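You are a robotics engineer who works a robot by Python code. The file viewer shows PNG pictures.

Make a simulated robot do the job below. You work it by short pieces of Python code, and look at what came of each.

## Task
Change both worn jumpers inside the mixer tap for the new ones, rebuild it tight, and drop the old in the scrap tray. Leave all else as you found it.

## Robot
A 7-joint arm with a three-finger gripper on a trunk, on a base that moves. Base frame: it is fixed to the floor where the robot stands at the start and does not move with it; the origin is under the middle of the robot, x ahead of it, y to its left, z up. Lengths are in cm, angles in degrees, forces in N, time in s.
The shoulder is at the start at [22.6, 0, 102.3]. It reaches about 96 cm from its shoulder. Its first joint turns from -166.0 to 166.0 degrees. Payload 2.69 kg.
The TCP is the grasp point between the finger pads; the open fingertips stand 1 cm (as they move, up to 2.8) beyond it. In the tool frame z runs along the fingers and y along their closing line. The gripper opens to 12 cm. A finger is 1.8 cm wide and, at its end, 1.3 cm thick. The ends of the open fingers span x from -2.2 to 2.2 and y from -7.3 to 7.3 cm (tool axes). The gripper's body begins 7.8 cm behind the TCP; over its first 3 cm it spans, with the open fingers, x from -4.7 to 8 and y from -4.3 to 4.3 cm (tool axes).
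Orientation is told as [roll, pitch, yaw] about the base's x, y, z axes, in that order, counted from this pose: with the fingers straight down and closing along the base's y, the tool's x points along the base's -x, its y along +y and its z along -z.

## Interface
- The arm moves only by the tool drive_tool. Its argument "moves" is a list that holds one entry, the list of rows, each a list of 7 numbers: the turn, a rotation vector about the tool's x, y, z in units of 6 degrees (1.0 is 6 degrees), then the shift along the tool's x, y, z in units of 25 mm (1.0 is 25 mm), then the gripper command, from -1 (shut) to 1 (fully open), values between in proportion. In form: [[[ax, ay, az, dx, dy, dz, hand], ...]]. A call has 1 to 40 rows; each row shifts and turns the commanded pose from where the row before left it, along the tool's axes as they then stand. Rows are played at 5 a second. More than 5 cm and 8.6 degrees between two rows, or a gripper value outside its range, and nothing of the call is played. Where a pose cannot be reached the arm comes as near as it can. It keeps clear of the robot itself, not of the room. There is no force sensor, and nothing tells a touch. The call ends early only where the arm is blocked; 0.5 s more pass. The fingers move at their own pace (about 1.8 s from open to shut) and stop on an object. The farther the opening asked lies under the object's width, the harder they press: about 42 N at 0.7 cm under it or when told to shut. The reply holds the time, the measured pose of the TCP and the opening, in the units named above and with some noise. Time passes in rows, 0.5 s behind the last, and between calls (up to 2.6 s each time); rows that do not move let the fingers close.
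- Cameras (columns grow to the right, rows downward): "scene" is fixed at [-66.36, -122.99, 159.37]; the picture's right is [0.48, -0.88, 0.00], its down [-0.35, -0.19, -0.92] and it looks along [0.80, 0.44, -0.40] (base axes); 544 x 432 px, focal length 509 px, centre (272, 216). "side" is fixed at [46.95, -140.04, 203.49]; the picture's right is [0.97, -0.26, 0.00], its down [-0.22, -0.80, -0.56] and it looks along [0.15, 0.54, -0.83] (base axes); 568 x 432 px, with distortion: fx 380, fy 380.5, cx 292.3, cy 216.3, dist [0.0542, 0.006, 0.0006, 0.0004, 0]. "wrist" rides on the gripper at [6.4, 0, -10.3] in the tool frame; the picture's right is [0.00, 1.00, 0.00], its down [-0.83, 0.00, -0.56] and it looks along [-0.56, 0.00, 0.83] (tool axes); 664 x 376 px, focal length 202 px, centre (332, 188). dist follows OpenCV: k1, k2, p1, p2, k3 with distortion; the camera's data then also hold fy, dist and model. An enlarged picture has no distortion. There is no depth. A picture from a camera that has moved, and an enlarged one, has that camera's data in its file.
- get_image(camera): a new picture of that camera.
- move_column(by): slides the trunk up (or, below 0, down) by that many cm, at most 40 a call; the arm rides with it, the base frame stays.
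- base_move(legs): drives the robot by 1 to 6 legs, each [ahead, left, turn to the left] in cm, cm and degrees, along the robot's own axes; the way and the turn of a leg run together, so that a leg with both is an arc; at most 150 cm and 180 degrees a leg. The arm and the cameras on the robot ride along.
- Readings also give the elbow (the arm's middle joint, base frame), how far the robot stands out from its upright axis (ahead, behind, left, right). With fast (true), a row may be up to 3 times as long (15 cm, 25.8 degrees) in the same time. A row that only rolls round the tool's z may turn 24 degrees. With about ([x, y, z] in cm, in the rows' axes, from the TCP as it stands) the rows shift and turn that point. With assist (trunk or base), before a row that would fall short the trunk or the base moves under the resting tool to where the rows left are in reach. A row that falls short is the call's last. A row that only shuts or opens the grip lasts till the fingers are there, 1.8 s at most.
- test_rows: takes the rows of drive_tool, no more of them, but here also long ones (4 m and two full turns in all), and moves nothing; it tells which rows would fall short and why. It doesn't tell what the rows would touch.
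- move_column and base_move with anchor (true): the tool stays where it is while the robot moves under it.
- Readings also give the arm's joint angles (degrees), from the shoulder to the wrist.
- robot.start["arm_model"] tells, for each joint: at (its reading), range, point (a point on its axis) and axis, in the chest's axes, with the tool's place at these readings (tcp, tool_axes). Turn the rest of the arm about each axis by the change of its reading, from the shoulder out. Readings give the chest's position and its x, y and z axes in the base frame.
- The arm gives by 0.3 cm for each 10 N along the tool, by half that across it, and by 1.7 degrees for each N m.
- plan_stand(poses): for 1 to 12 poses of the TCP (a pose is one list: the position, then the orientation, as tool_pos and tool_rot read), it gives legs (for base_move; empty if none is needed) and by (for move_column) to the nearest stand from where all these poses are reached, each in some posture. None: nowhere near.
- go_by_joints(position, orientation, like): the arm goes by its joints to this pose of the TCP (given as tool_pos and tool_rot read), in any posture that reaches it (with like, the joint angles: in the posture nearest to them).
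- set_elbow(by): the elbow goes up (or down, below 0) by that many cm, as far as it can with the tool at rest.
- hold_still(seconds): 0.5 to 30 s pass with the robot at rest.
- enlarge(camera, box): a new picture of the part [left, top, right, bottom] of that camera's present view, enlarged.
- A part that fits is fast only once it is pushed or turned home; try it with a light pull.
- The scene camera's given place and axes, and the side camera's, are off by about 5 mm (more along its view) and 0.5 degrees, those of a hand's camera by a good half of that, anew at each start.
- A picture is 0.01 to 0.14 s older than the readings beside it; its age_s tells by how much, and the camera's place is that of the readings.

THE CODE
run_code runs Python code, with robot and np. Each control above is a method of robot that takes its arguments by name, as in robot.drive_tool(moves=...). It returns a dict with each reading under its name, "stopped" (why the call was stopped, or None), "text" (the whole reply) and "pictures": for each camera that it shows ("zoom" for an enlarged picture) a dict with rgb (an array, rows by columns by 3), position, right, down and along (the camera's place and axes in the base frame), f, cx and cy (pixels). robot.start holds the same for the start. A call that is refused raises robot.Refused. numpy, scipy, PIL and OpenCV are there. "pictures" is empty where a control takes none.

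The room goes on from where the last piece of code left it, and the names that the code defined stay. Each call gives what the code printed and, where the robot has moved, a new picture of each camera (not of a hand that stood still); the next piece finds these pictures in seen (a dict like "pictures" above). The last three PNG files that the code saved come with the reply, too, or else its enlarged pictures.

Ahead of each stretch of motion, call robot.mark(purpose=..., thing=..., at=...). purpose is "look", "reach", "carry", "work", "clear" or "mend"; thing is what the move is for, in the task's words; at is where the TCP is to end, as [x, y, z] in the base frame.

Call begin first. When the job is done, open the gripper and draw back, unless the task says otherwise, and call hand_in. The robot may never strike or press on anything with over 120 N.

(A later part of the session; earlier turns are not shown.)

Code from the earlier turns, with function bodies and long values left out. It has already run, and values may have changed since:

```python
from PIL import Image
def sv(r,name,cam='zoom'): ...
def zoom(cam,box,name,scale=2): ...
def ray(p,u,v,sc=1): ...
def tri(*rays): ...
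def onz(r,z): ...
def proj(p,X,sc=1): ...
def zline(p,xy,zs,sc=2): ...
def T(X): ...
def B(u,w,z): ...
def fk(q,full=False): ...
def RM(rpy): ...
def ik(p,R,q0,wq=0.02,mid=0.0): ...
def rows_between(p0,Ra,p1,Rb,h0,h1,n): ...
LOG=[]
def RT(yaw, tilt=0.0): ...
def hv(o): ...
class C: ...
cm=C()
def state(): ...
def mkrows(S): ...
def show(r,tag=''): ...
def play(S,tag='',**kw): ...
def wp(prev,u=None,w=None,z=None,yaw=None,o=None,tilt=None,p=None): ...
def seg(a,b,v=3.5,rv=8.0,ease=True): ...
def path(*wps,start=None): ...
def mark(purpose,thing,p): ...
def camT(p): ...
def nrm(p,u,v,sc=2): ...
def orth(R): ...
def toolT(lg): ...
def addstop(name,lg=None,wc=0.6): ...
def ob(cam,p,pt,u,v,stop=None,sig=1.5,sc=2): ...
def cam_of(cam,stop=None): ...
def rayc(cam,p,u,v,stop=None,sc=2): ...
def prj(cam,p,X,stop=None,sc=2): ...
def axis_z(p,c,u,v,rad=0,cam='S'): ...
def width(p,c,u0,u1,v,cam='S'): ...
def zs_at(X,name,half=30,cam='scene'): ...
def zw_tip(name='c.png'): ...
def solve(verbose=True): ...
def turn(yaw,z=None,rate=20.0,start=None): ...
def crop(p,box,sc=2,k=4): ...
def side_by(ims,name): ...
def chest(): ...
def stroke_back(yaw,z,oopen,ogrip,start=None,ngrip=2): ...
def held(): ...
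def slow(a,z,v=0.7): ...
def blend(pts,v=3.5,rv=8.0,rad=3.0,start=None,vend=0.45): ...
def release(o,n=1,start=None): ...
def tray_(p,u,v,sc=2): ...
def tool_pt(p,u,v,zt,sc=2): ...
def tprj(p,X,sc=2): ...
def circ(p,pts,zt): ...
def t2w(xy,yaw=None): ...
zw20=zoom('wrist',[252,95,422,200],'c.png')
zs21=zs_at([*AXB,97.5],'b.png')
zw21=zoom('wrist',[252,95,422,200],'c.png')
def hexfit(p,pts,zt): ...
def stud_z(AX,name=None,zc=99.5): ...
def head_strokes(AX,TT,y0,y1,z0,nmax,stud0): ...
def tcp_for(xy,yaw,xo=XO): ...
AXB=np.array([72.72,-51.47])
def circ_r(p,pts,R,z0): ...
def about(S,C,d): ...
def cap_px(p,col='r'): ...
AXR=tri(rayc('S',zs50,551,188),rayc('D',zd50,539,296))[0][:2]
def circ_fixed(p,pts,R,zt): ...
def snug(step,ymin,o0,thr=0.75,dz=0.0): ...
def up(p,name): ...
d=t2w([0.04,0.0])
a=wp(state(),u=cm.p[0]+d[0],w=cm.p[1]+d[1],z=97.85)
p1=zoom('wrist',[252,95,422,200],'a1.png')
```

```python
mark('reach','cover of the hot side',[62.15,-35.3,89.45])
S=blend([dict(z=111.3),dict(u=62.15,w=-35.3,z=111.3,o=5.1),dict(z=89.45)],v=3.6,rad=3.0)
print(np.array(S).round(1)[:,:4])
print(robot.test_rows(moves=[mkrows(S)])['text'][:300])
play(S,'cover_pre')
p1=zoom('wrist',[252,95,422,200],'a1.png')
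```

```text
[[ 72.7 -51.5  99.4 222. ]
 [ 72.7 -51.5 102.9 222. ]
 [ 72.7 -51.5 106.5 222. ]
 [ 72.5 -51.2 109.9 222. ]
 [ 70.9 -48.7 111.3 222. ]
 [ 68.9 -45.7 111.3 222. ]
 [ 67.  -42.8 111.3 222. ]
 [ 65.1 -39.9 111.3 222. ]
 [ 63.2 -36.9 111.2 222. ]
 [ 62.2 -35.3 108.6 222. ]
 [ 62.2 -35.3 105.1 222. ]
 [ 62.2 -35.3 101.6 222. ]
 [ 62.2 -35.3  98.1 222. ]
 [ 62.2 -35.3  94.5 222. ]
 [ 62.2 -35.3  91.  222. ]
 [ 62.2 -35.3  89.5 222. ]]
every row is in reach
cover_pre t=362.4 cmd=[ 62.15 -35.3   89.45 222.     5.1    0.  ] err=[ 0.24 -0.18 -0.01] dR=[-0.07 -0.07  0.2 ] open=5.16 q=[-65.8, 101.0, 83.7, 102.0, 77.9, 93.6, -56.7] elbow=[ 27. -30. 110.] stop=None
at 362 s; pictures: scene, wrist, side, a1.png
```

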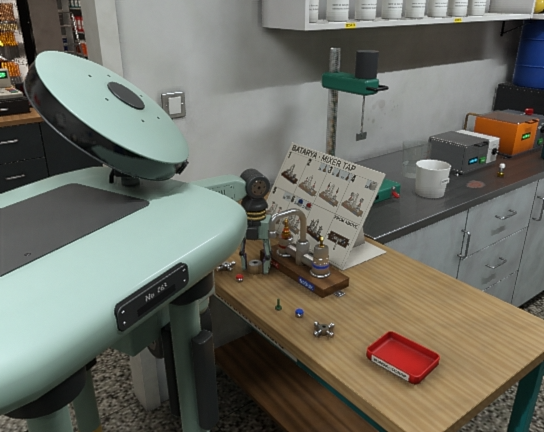

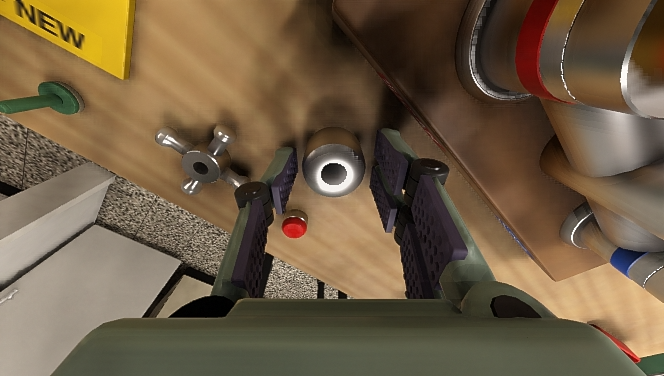

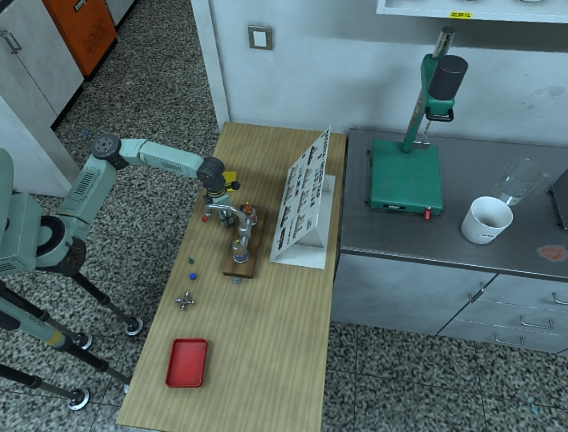

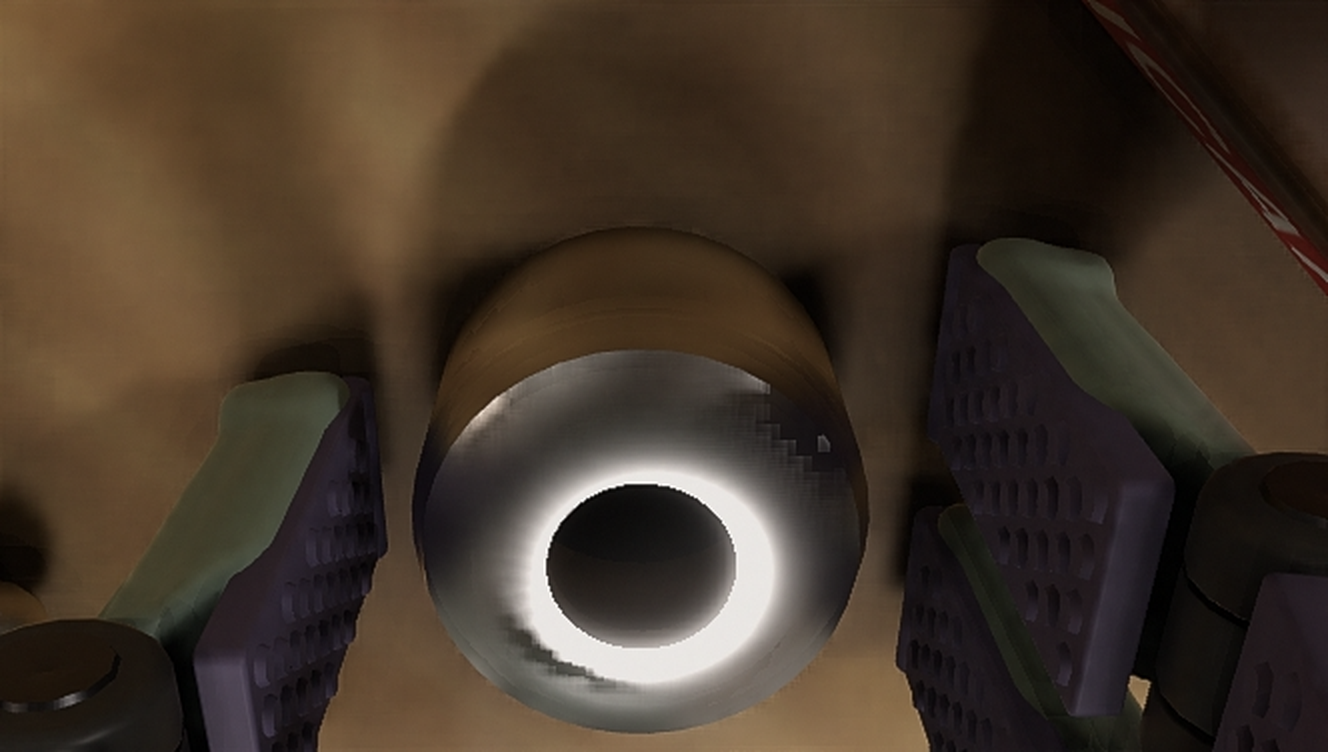

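```python
d=t2w([0.08,-0.12]);a=wp(state(),u=cm.p[0]+d[0],w=cm.p[1]+d[1])
play([a,wp(a,o=2.9),wp(a,o=2.9)],'grip')
p0=zoom('wrist',[252,95,422,200],'a0.png')
assert 3.8<LOG[-1]['o']<4.0
mark('carry','cover of the hot side',[72.72,-36.48,97.8])
S=blend([dict(z=101),dict(u=65,w=-35.6,z=105.5),dict(u=72.72,w=-36.48,z=105.3),dict(z=98.75)],v=3.2,rad=2.0)
print(np.array(S).round(1)[:,:4])
play(S,'cover_over')
p1=zoom('wrist',[252,95,422,200],'a1.png')
p2=zs_at([*AXR,97.5],'a2.png',half=24)
```

```text
grip t=363.7 cmd=[ 62.13 -35.16  89.45 222.     2.9    0.  ] err=[ 0.14 -0.16 -0.09] dR=[-0.07 -0.07  0.2 ] open=3.89 q=[-66.0, 101.0, 83.7, 102.1, 78.0, 93.6, -56.6] elbow=[ 27. -30. 110.] stop=None
[[ 62.1 -35.2  90.8 222. ]
 [ 62.1 -35.2  93.9 222. ]
 [ 62.1 -35.2  96.9 222. ]
 [ 62.2 -35.2  99.9 222. ]
 [ 63.2 -35.3 102.7 222. ]
 [ 65.2 -35.6 105.  222. ]
 [ 68.1 -36.  105.4 222. ]
 [ 71.1 -36.3 105.3 222. ]
 [ 72.7 -36.5 103.2 222. ]
 [ 72.7 -36.5 100.1 222. ]
 [ 72.7 -36.5  98.8 222. ]]
cover_over t=366.3 cmd=[ 72.72 -36.48  98.75 222.     2.9    0.  ] err=[0.19 0.11 0.44] dR=[ 0.41 -0.3   0.3 ] open=3.89 q=[-46.5, 108.9, 83.2, 75.1, 73.5, 100.8, -50.9] elbow=[ 37. -35. 115.] stop=None
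at 366 s; pictures: scene, wrist, side, a0.png, a1.png, a2.png
```

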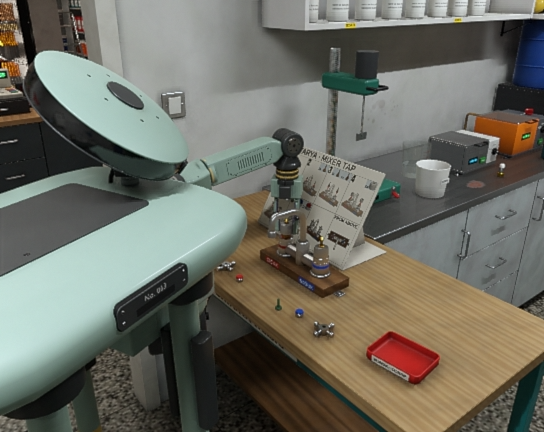

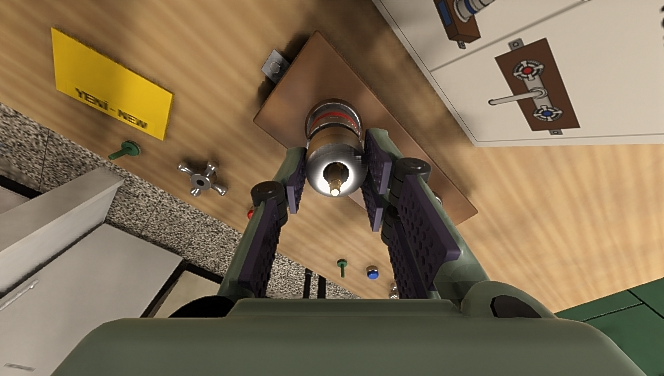

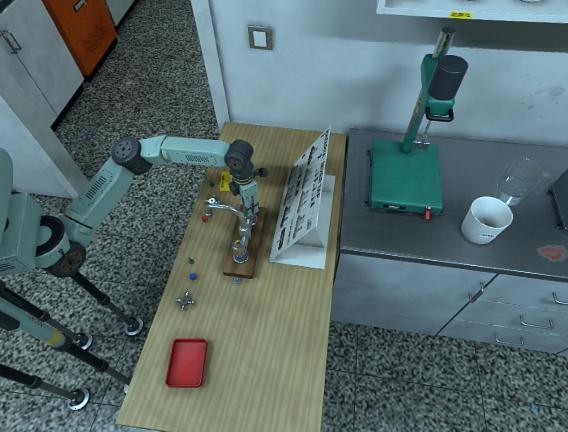

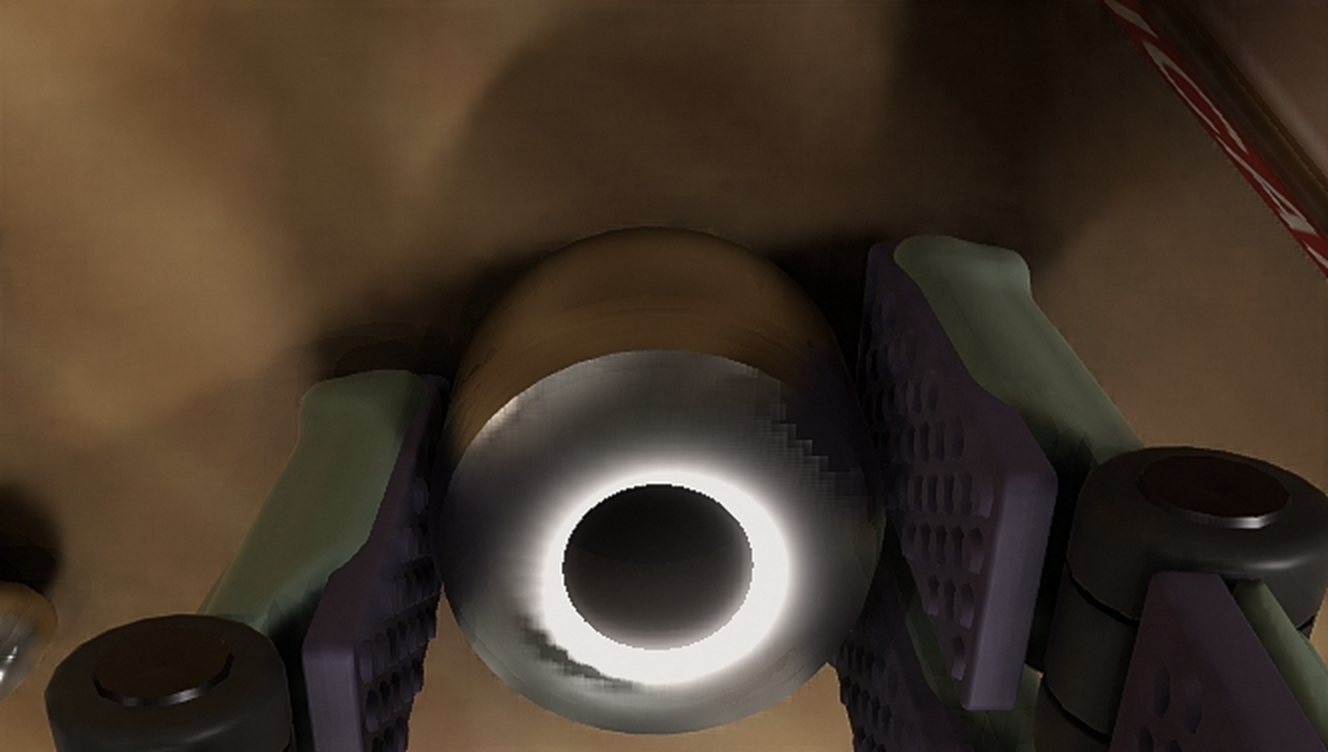

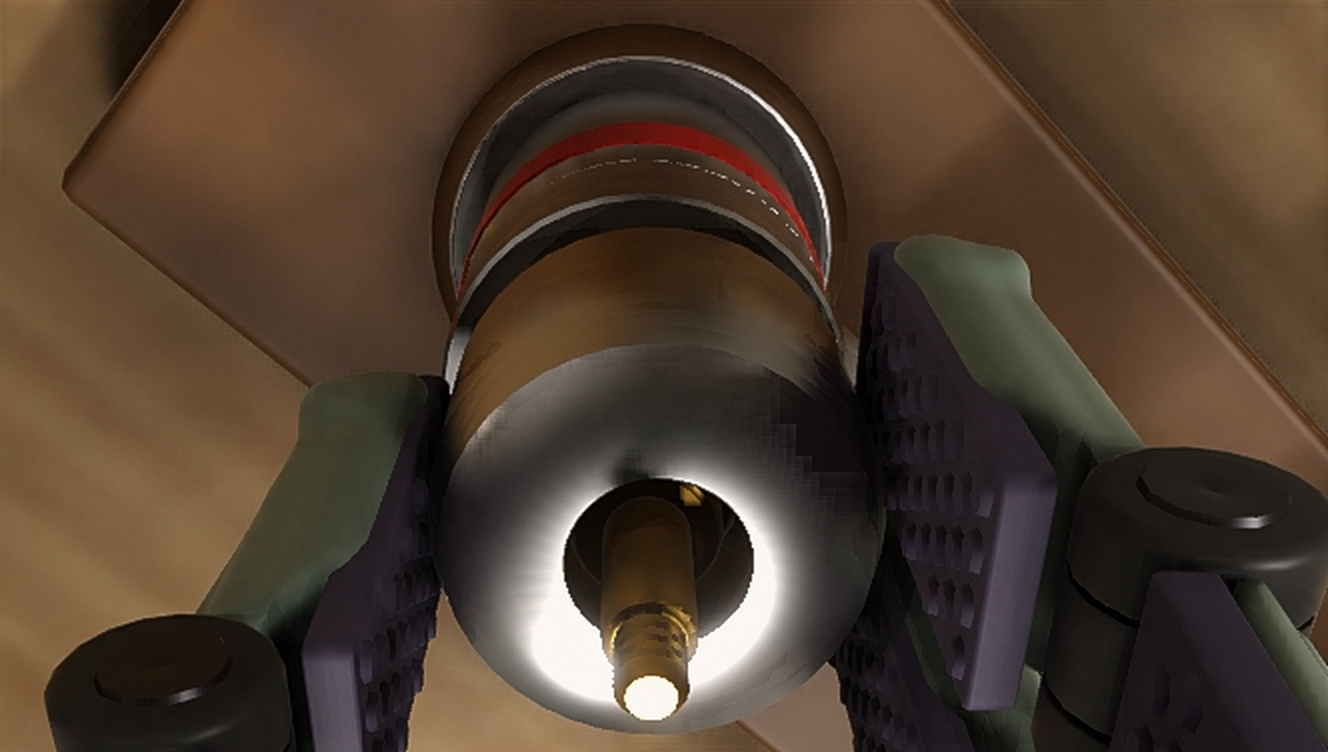

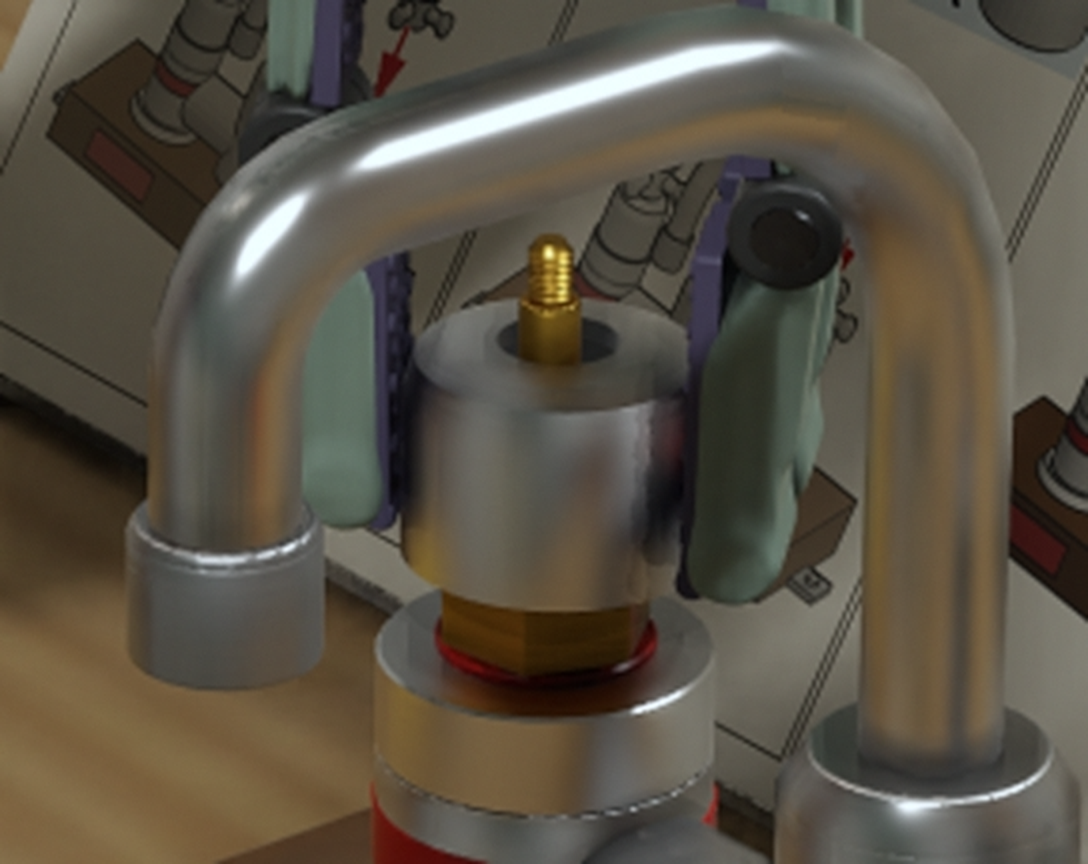

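```python
chest()
cb,rb=circ(p1,[(648,195),(447,345),(838,330),(500,248),(780,245)],4.37)
cc,rc=circ(p1,[(657,226),(500,300),(800,290),(560,250),(750,250)],3.0)
ch,_=circ(p1,[(658,478),(563,560),(754,560),(600,495),(720,498)],0.28)
cs=tool_pt(p1,651,697,99.19-100.52)[:2]
print(cb,rb,cc,rc,ch,cs)
# same measure on the picture as found
print(circ(zw20,[(652,215),(436,400),(862,400),(500,272),(800,272)],3.03),circ(zw20,[(655,238),(500,305),(805,305),(560,262),(750,262)],3.0))
print('scene cover',width(p2,AXR,402,700,520),'hole',width(p2,AXR,497,617,340),'stud',width(p2,AXR,519,582,330),'body',width(p2,AXR,375,716,660))
```

```text
chest [-15.38, -68.24, 102.47] [-0.0008, 0.0, 1.0] fk [ 72.86 -36.18  98.94]
[-0.15 -0.07] 2.189467044210411 [0.25 0.02] 1.8757845884491715 [0.09 0.02] [-0.15 -0.06]
(array([ 0.09, -0.02]), np.float64(2.1309590008596553)) (array([0.03, 0.01]), np.float64(1.9735813881254638))
scene cover (np.float64(3.79), np.float64(0.04)) hole (np.float64(1.52), np.float64(0.1)) stud (np.float64(0.8), np.float64(0.01)) body (np.float64(4.36), np.float64(-0.01))
at 366 s; pictures: none, as the robot has not moved
```

```python
d=t2w([-0.25,-0.08]);a=wp(state(),z=99.2);b=wp(a,u=cm.p[0]+d[0],w=cm.p[1]+d[1],z=99.25)
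mark('mend','cover of the hot side: centre it over the hexagon',[b[0],b[1],98.6])
play([(a+b)/2,b,wp(b,z=98.9),wp(b,z=98.55)],'centre');chest()
p1=zoom('wrist',[252,95,422,200],'a1.png')
p2=zs_at([*AXR,97.5],'a2.png',half=24)
```

```text
centre t=367.4 cmd=[ 72.48 -36.59  98.55 222.     2.9    0.  ] err=[ 0.07 -0.1  -0.18] dR=[ 0.13 -0.15  0.2 ] open=3.89 q=[-47.2, 108.5, 83.3, 76.7, 73.4, 100.3, -51.6] elbow=[ 37. -34. 114.] stop=None
  chest [-15.38, -68.45, 102.58] [0.0001, 0.0, 1.0] fk [ 72.59 -36.66  98.35]
at 367 s; pictures: scene, wrist, side, a1.png, a2.png
```

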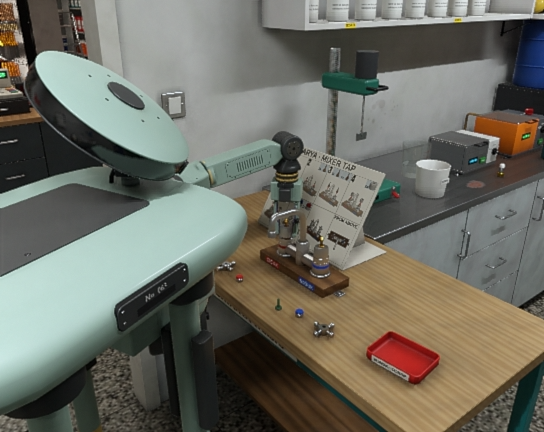

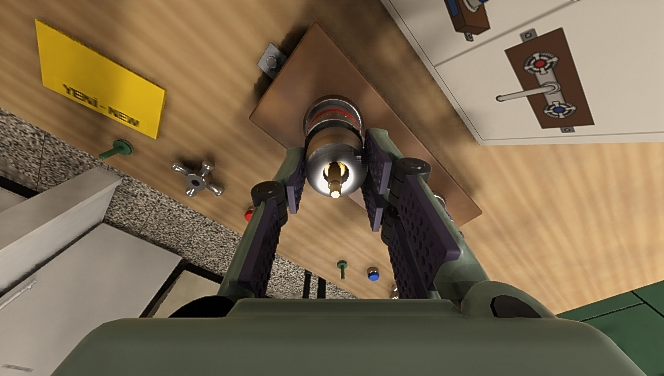

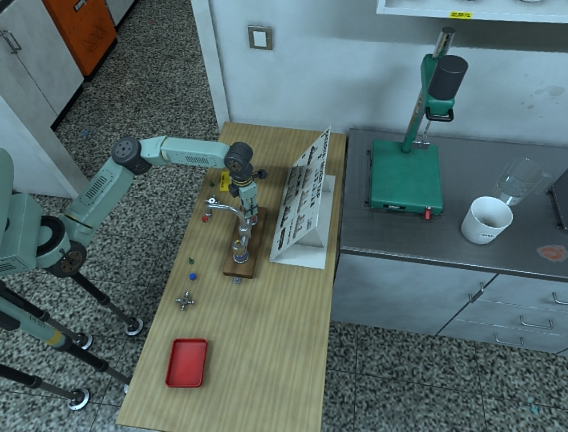

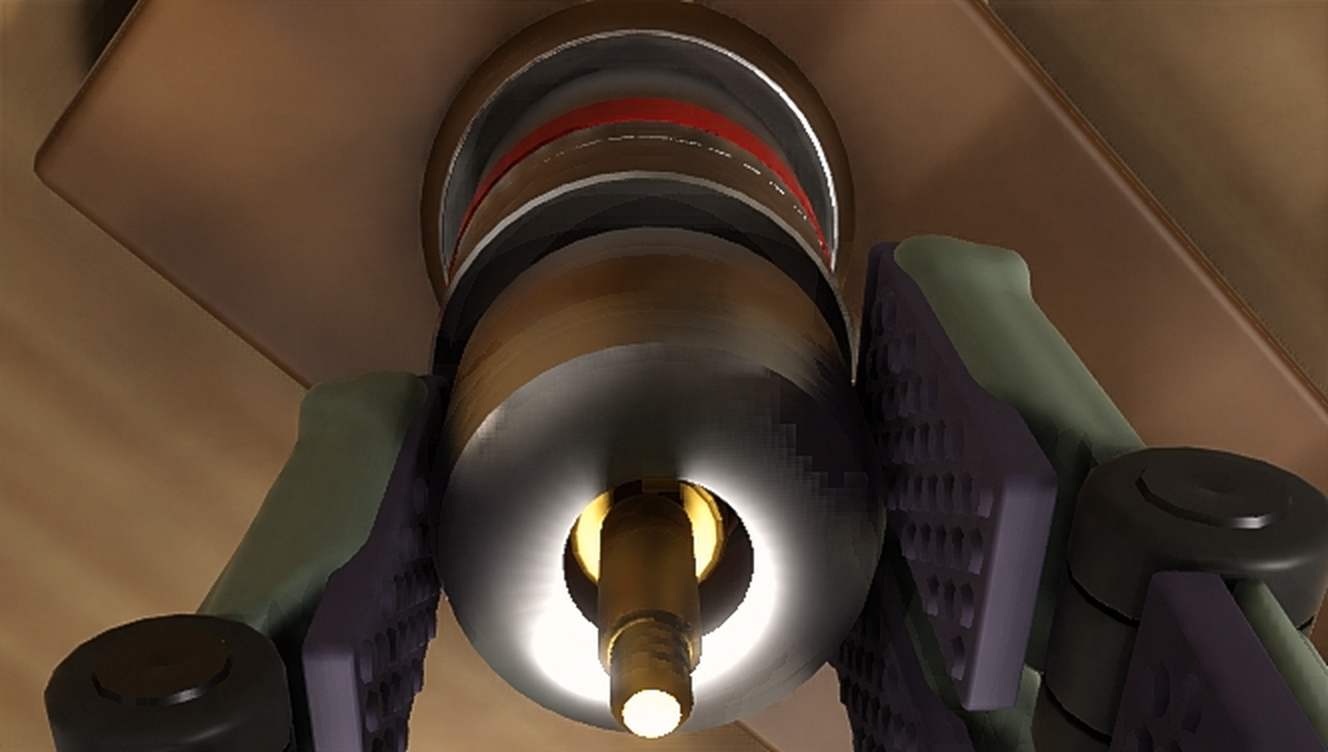

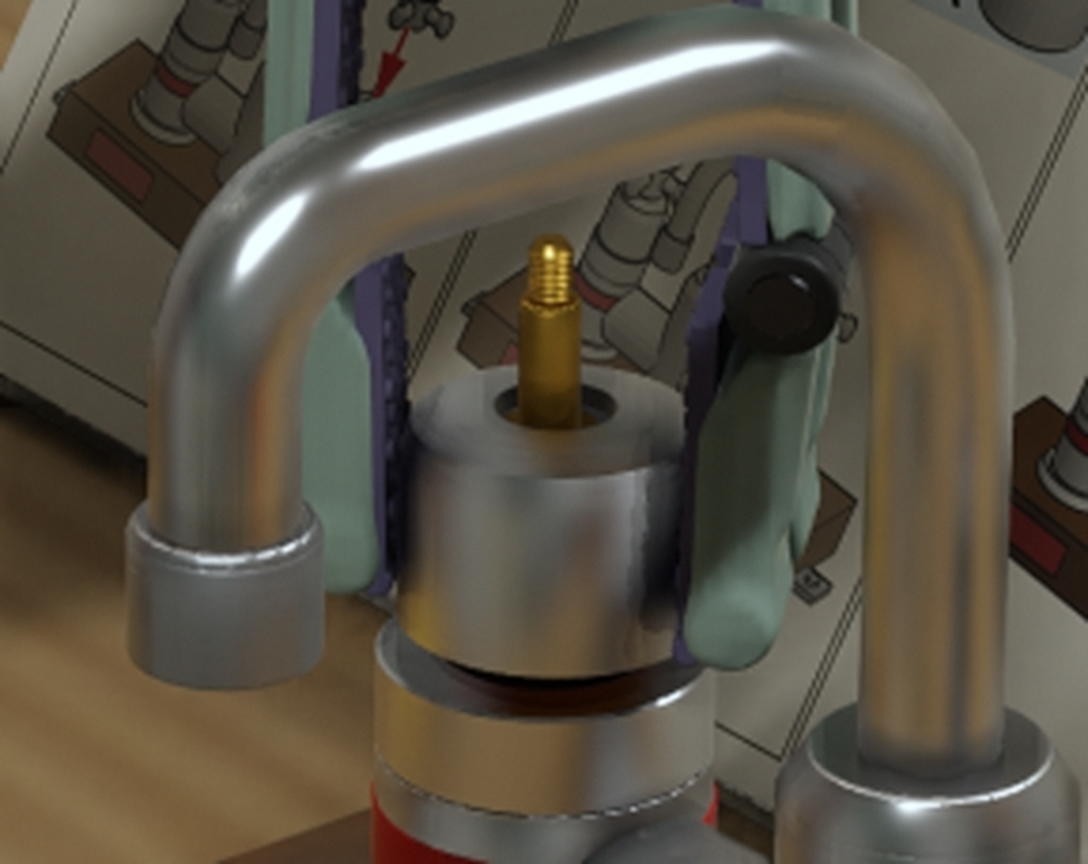

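```python
cb,rb=circ(p1,[(645,170),(432,360),(857,345),(490,233),(790,230)],3.58)
cs=tool_pt(p1,652,713,-2.1)[:2]
print(cb,rb,cs,'ref stud as found',tool_pt(zw20,661,752,-2.4)[:2])
e=cb-np.array([0.09,-0.02])-(np.array([0.09,0.02])-np.array([-0.06,0.01]))+np.array([0.0,0.0])
print(e, cs-np.array([0.09,0.02]))
```

```text
[ 0.28 -0.07] 2.180195679689993 [ 0.25 -0.07] ref stud as found [ 0.13 -0.01]
[ 0.04 -0.06] [ 0.16 -0.09]
at 367 s; pictures: none, as the robot has not moved
```

```python
d=t2w([0.03,-0.06]);a=wp(state(),u=cm.p[0]+d[0],w=cm.p[1]+d[1],z=98.3)
mark('work','cover of the hot side: press home',[a[0],a[1],97.8])
play([a]+slow(a,97.5,v=0.4),'press');chest()
p1=zoom('wrist',[252,95,422,200],'a1.png')
p2=zs_at([*AXR,97.5],'a2.png',half=24)
```

```text
press t=368.2 cmd=[ 72.46 -36.52  97.5  222.     2.9    0.  ] err=[ 0.09 -0.02  0.27] dR=[ 0.25 -0.58  0.2 ] open=3.89 q=[-47.6, 108.1, 83.5, 77.5, 73.9, 99.5, -51.8] elbow=[ 37. -34. 114.] stop=None
  chest [-15.45, -68.52, 102.58] [-0.0009, -0.0001, 1.0] fk [ 72.57 -36.64  97.86]
at 368 s; pictures: scene, wrist, side, a1.png, a2.png
```

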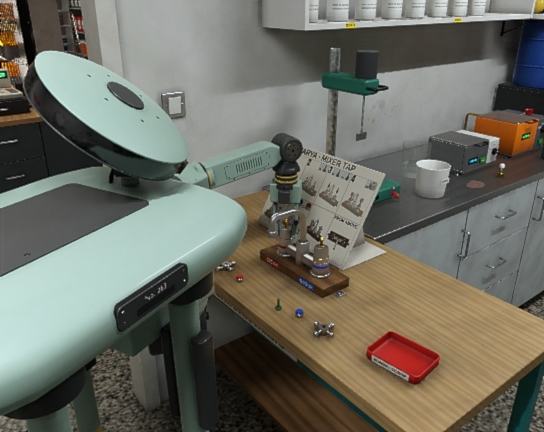

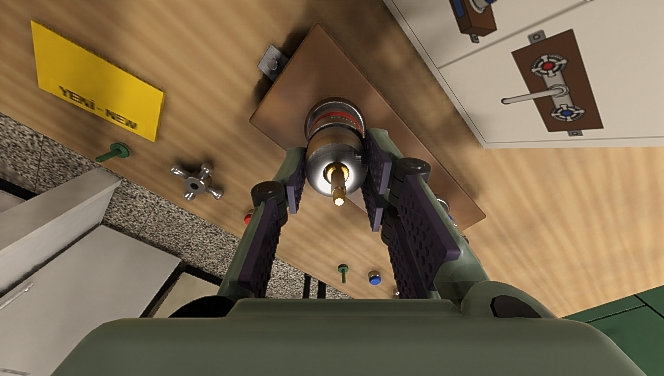

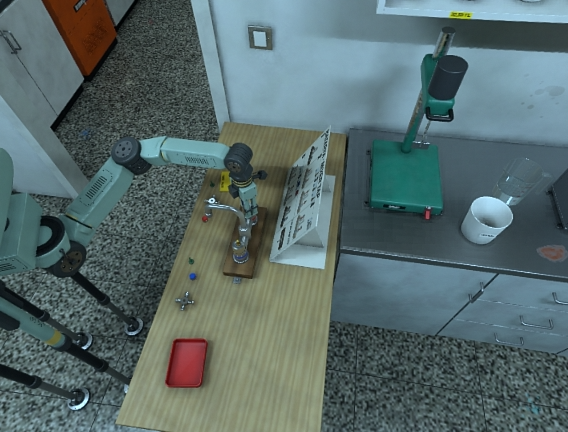

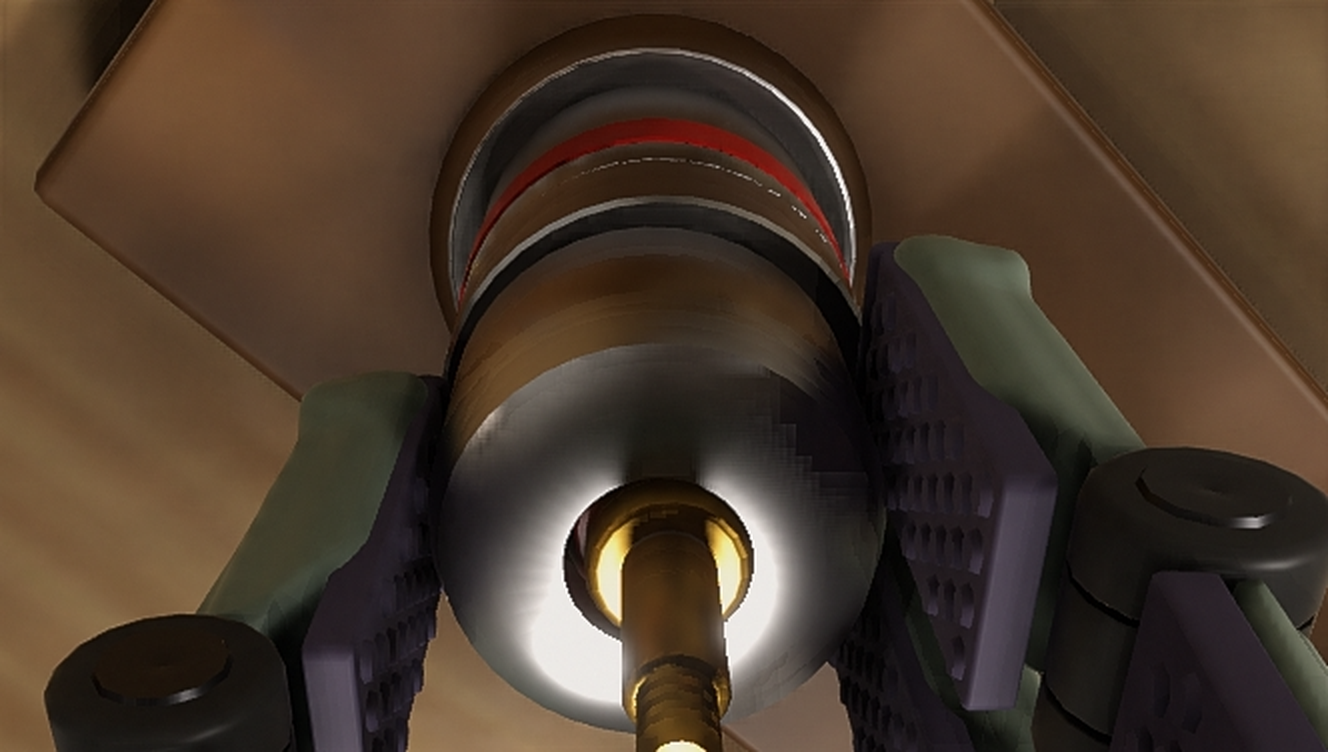

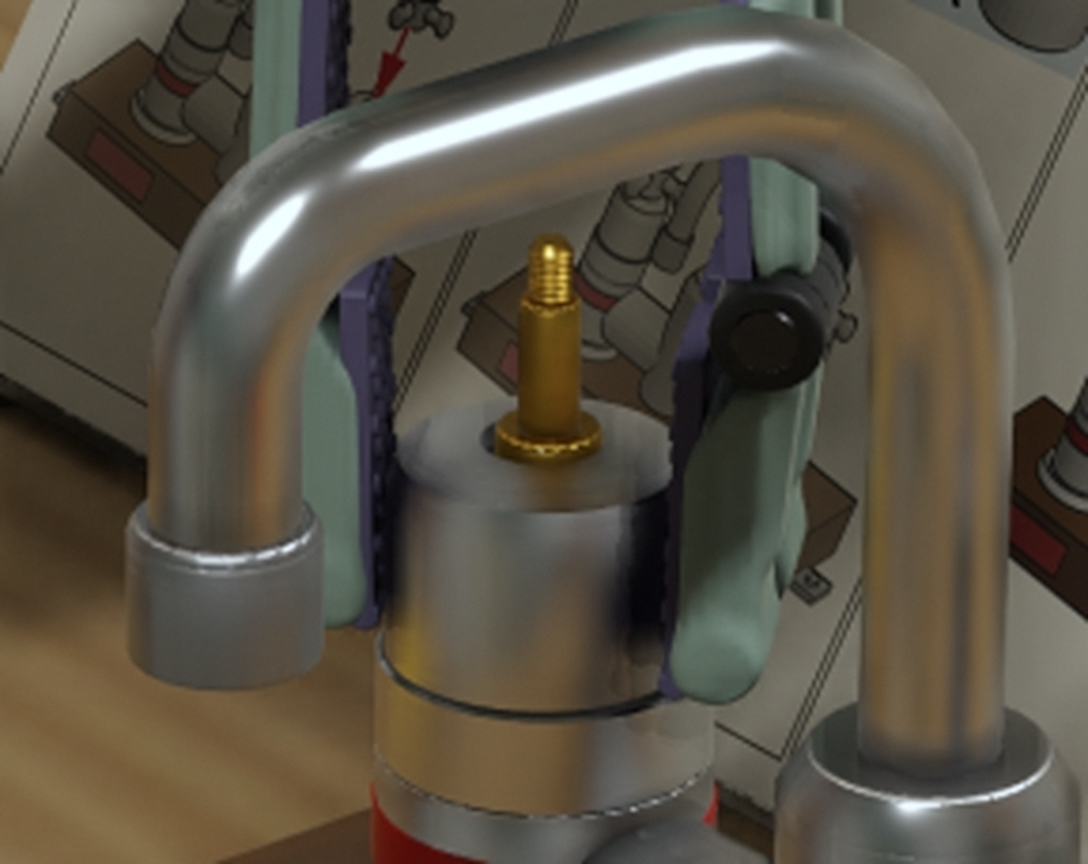

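```python
d=t2w([0.03,0.09]);a=wp(state(),u=cm.p[0]+d[0],w=cm.p[1]+d[1],z=97.88)
mark('clear','cover of the hot side',[a[0],a[1],104])
play([a,a]+release(5.2,2,start=a),'open')
p2=zs_at([*AXR,97.5],'a2.png',half=24)
mark('reach','handle of the hot side',[56.45,-29.15,88.74])
S=blend([dict(z=104.6),dict(u=64,w=-32.5,z=103.5,yaw=245,o=7.5),dict(u=56.45,w=-29.15,z=96,yaw=269),dict(z=88.74)],v=3.5,rad=2.5)
print(np.array(S).round(1)[:,:5])
play(S,'handle_pre')
p1=zoom('wrist',[252,95,422,200],'a1.png')
p0=zs_at([*AXR,97.5],'a0.png',half=24)
```

```text
open t=369.3 cmd=[ 72.55 -36.57  97.88 222.     5.2    0.  ] err=[ 0.12  0.04 -0.13] dR=[-0.22 -0.06  0.3 ] open=5.14 q=[-47.3, 108.0, 83.6, 76.8, 73.5, 99.9, -51.6] elbow=[ 37. -34. 114.] stop=None
[[ 72.5 -36.6  99.4 222.    5.2]
 [ 72.5 -36.5 102.8 222.2   5.2]
 [ 70.2 -35.5 104.3 228.3   7.5]
 [ 67.3 -34.1 103.9 236.1   7.5]
 [ 64.5 -32.7 103.3 243.8   7.5]
 [ 62.  -31.6 101.5 251.5   7.5]
 [ 59.7 -30.6  99.2 258.8   7.5]
 [ 57.4 -29.6  96.8 265.9   7.5]
 [ 56.5 -29.2  93.7 269.    7.5]
 [ 56.4 -29.2  90.3 269.    7.5]
 [ 56.4 -29.2  88.7 269.    7.5]]
handle_pre t=372.0 cmd=[ 56.45 -29.15  88.74 269.     7.5    0.  ] err=[-0.05 -0.16 -0.14] dR=[-0.  -0.2  0.3] open=7.44 q=[-76.6, 104.4, 87.2, 103.2, 75.3, 89.2, -93.4] elbow=[ 20. -30. 112.] stop=None
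at 372 s; pictures: scene, wrist, side, a2.png, a1.png, a0.png
```

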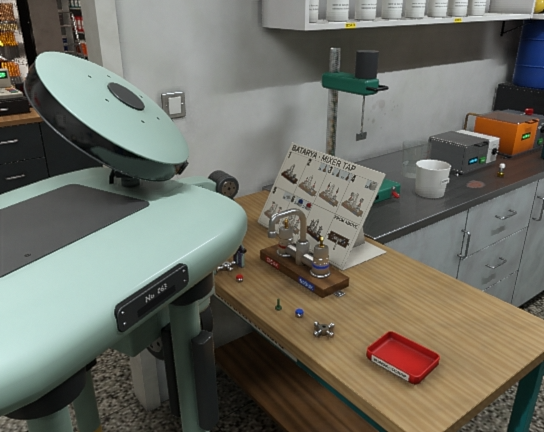

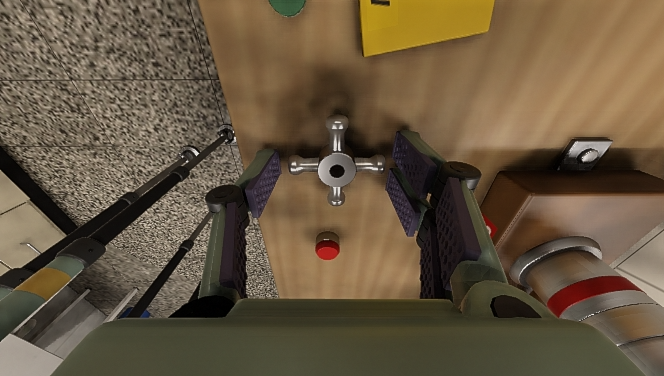

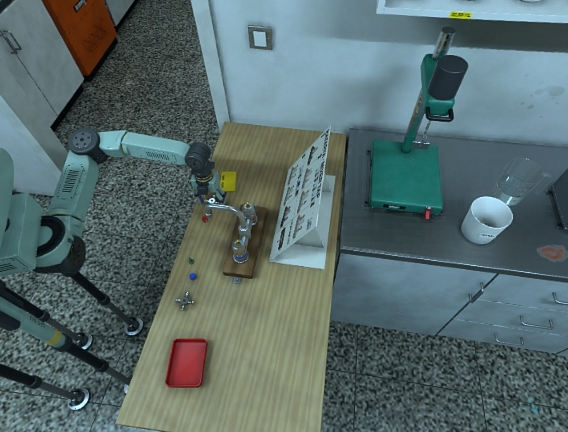

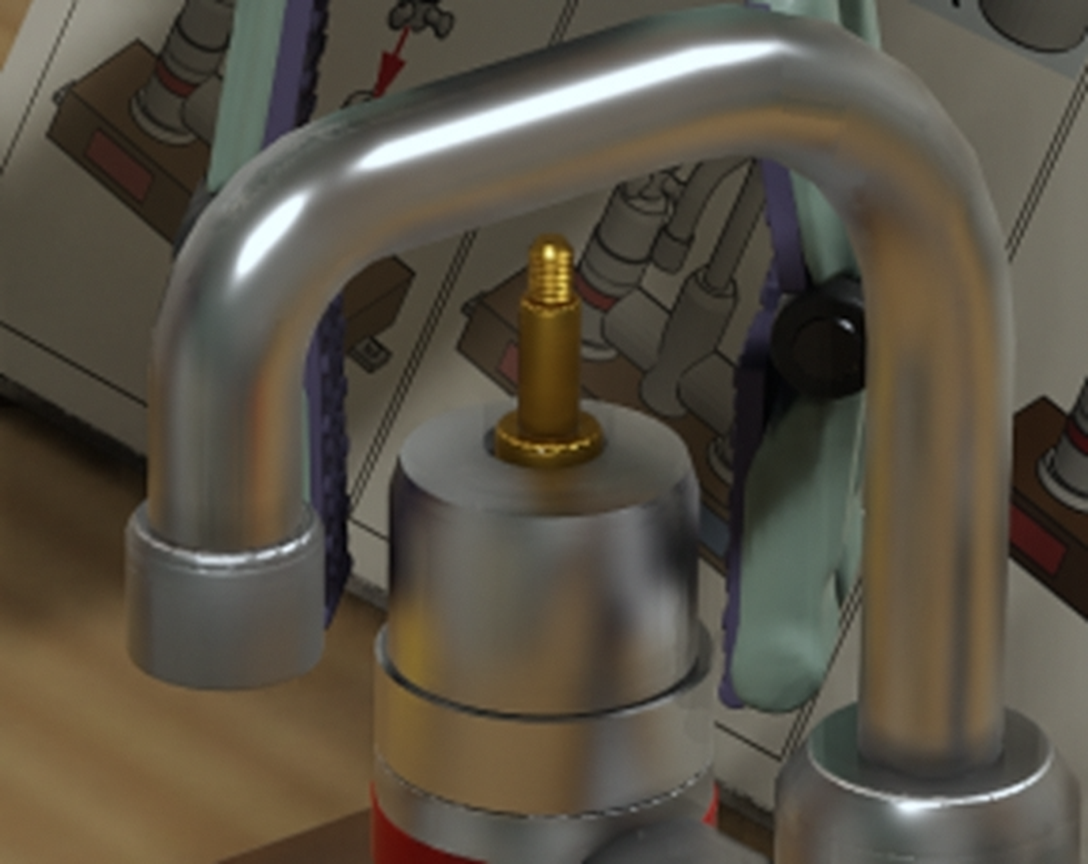

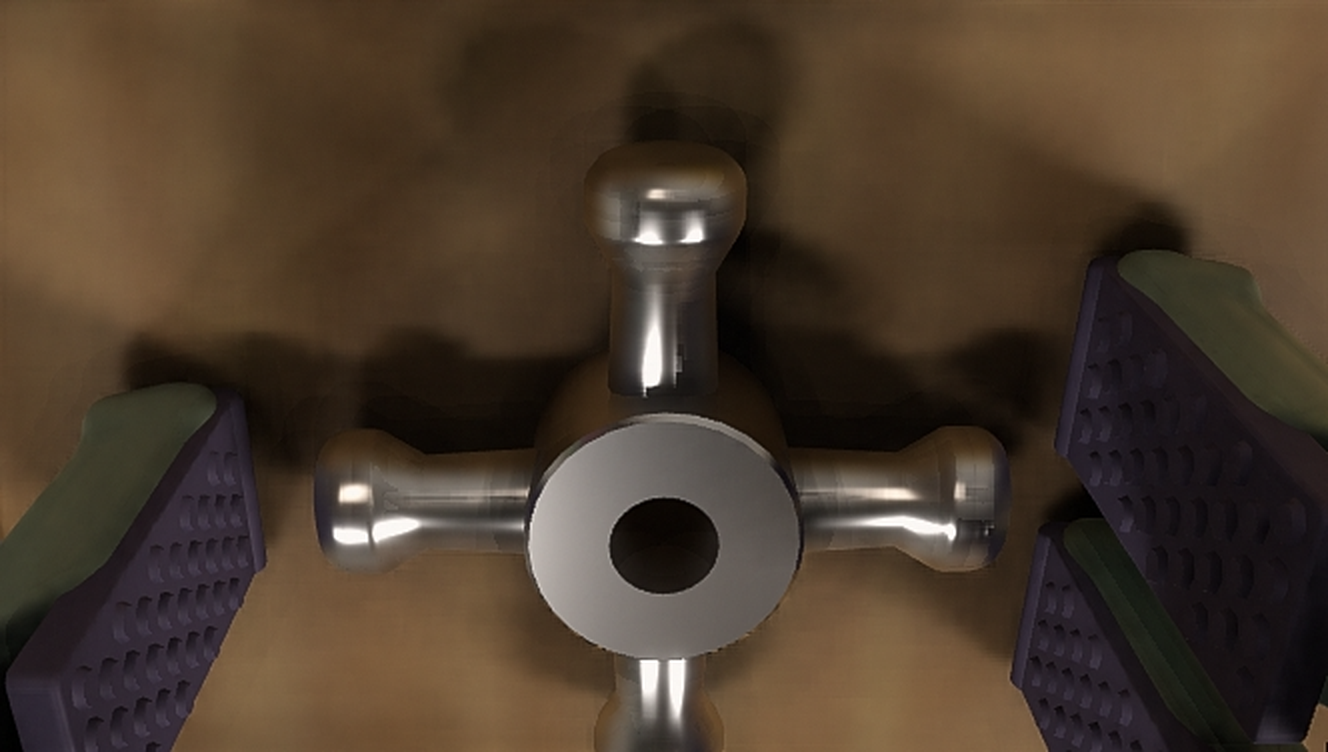

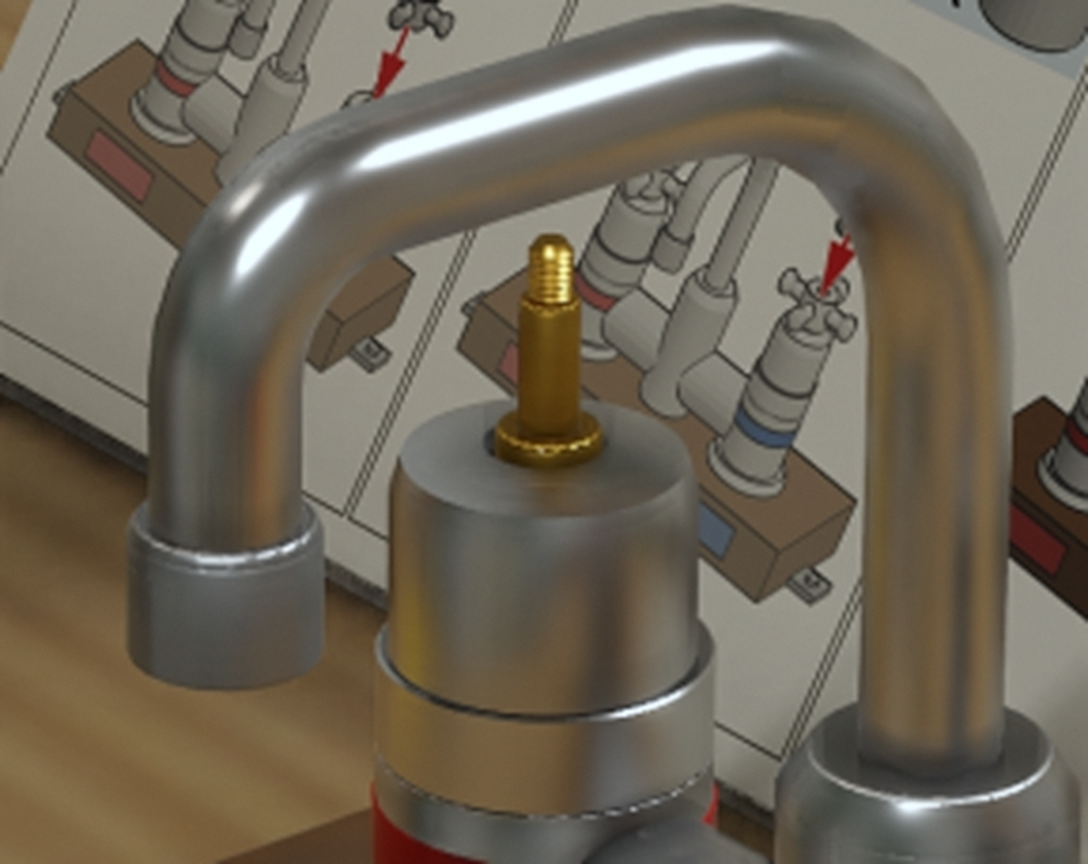

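```python
d=t2w([0.0,0.08]);a=wp(state(),u=cm.p[0]+d[0],w=cm.p[1]+d[1])
play([a,wp(a,o=5.2),wp(a,o=5.2)],'grip')
p0=zoom('wrist',[252,95,422,200],'a0.png')
assert 6.05<LOG[-1]['o']<6.25
mark('carry','handle of the hot side',[72.68,-36.5,100.2])
S=blend([dict(z=96),dict(u=65,w=-33,z=104.4),dict(u=72.66,w=-36.5,z=104.4),dict(z=103.25)],v=3.2,rad=2.5)
print(np.array(S).round(1)[:,:4])
play(S,'handle_over')
p1=zoom('wrist',[252,95,422,200],'a1.png')
p2=zs_at([*AXR,100.5],'a2.png',half=24)
```

```text
grip t=373.3 cmd=[ 56.53 -29.15  88.74 269.     5.2    0.  ] err=[-0.13 -0.14  0.05] dR=[-0.  -0.1  0.3] open=6.15 q=[-76.4, 104.5, 87.2, 102.9, 75.2, 89.4, -93.4] elbow=[ 20. -30. 112.] stop=None
[[ 56.5 -29.2  90.  269. ]
 [ 56.5 -29.2  92.9 269. ]
 [ 56.9 -29.3  95.7 269. ]
 [ 58.5 -30.1  98.  269. ]
 [ 60.5 -30.9  99.9 269. ]
 [ 62.4 -31.8 101.8 269. ]
 [ 64.5 -32.8 103.6 269. ]
 [ 67.  -33.9 104.4 269. ]
 [ 69.6 -35.1 104.4 269. ]
 [ 72.2 -36.3 104.2 269. ]
 [ 72.7 -36.5 103.2 269. ]]
handle_over t=375.9 cmd=[ 72.66 -36.5  103.25 269.     5.2    0.  ] err=[ 0.2   0.07 -0.2 ] dR=[ 0.1 -0.2  0.3] open=6.15 q=[-45.6, 114.9, 85.5, 70.9, 67.6, 101.7, -95.2] elbow=[ 38. -36. 118.] stop=None
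at 376 s; pictures: scene, wrist, side, a0.png, a1.png, a2.png
```

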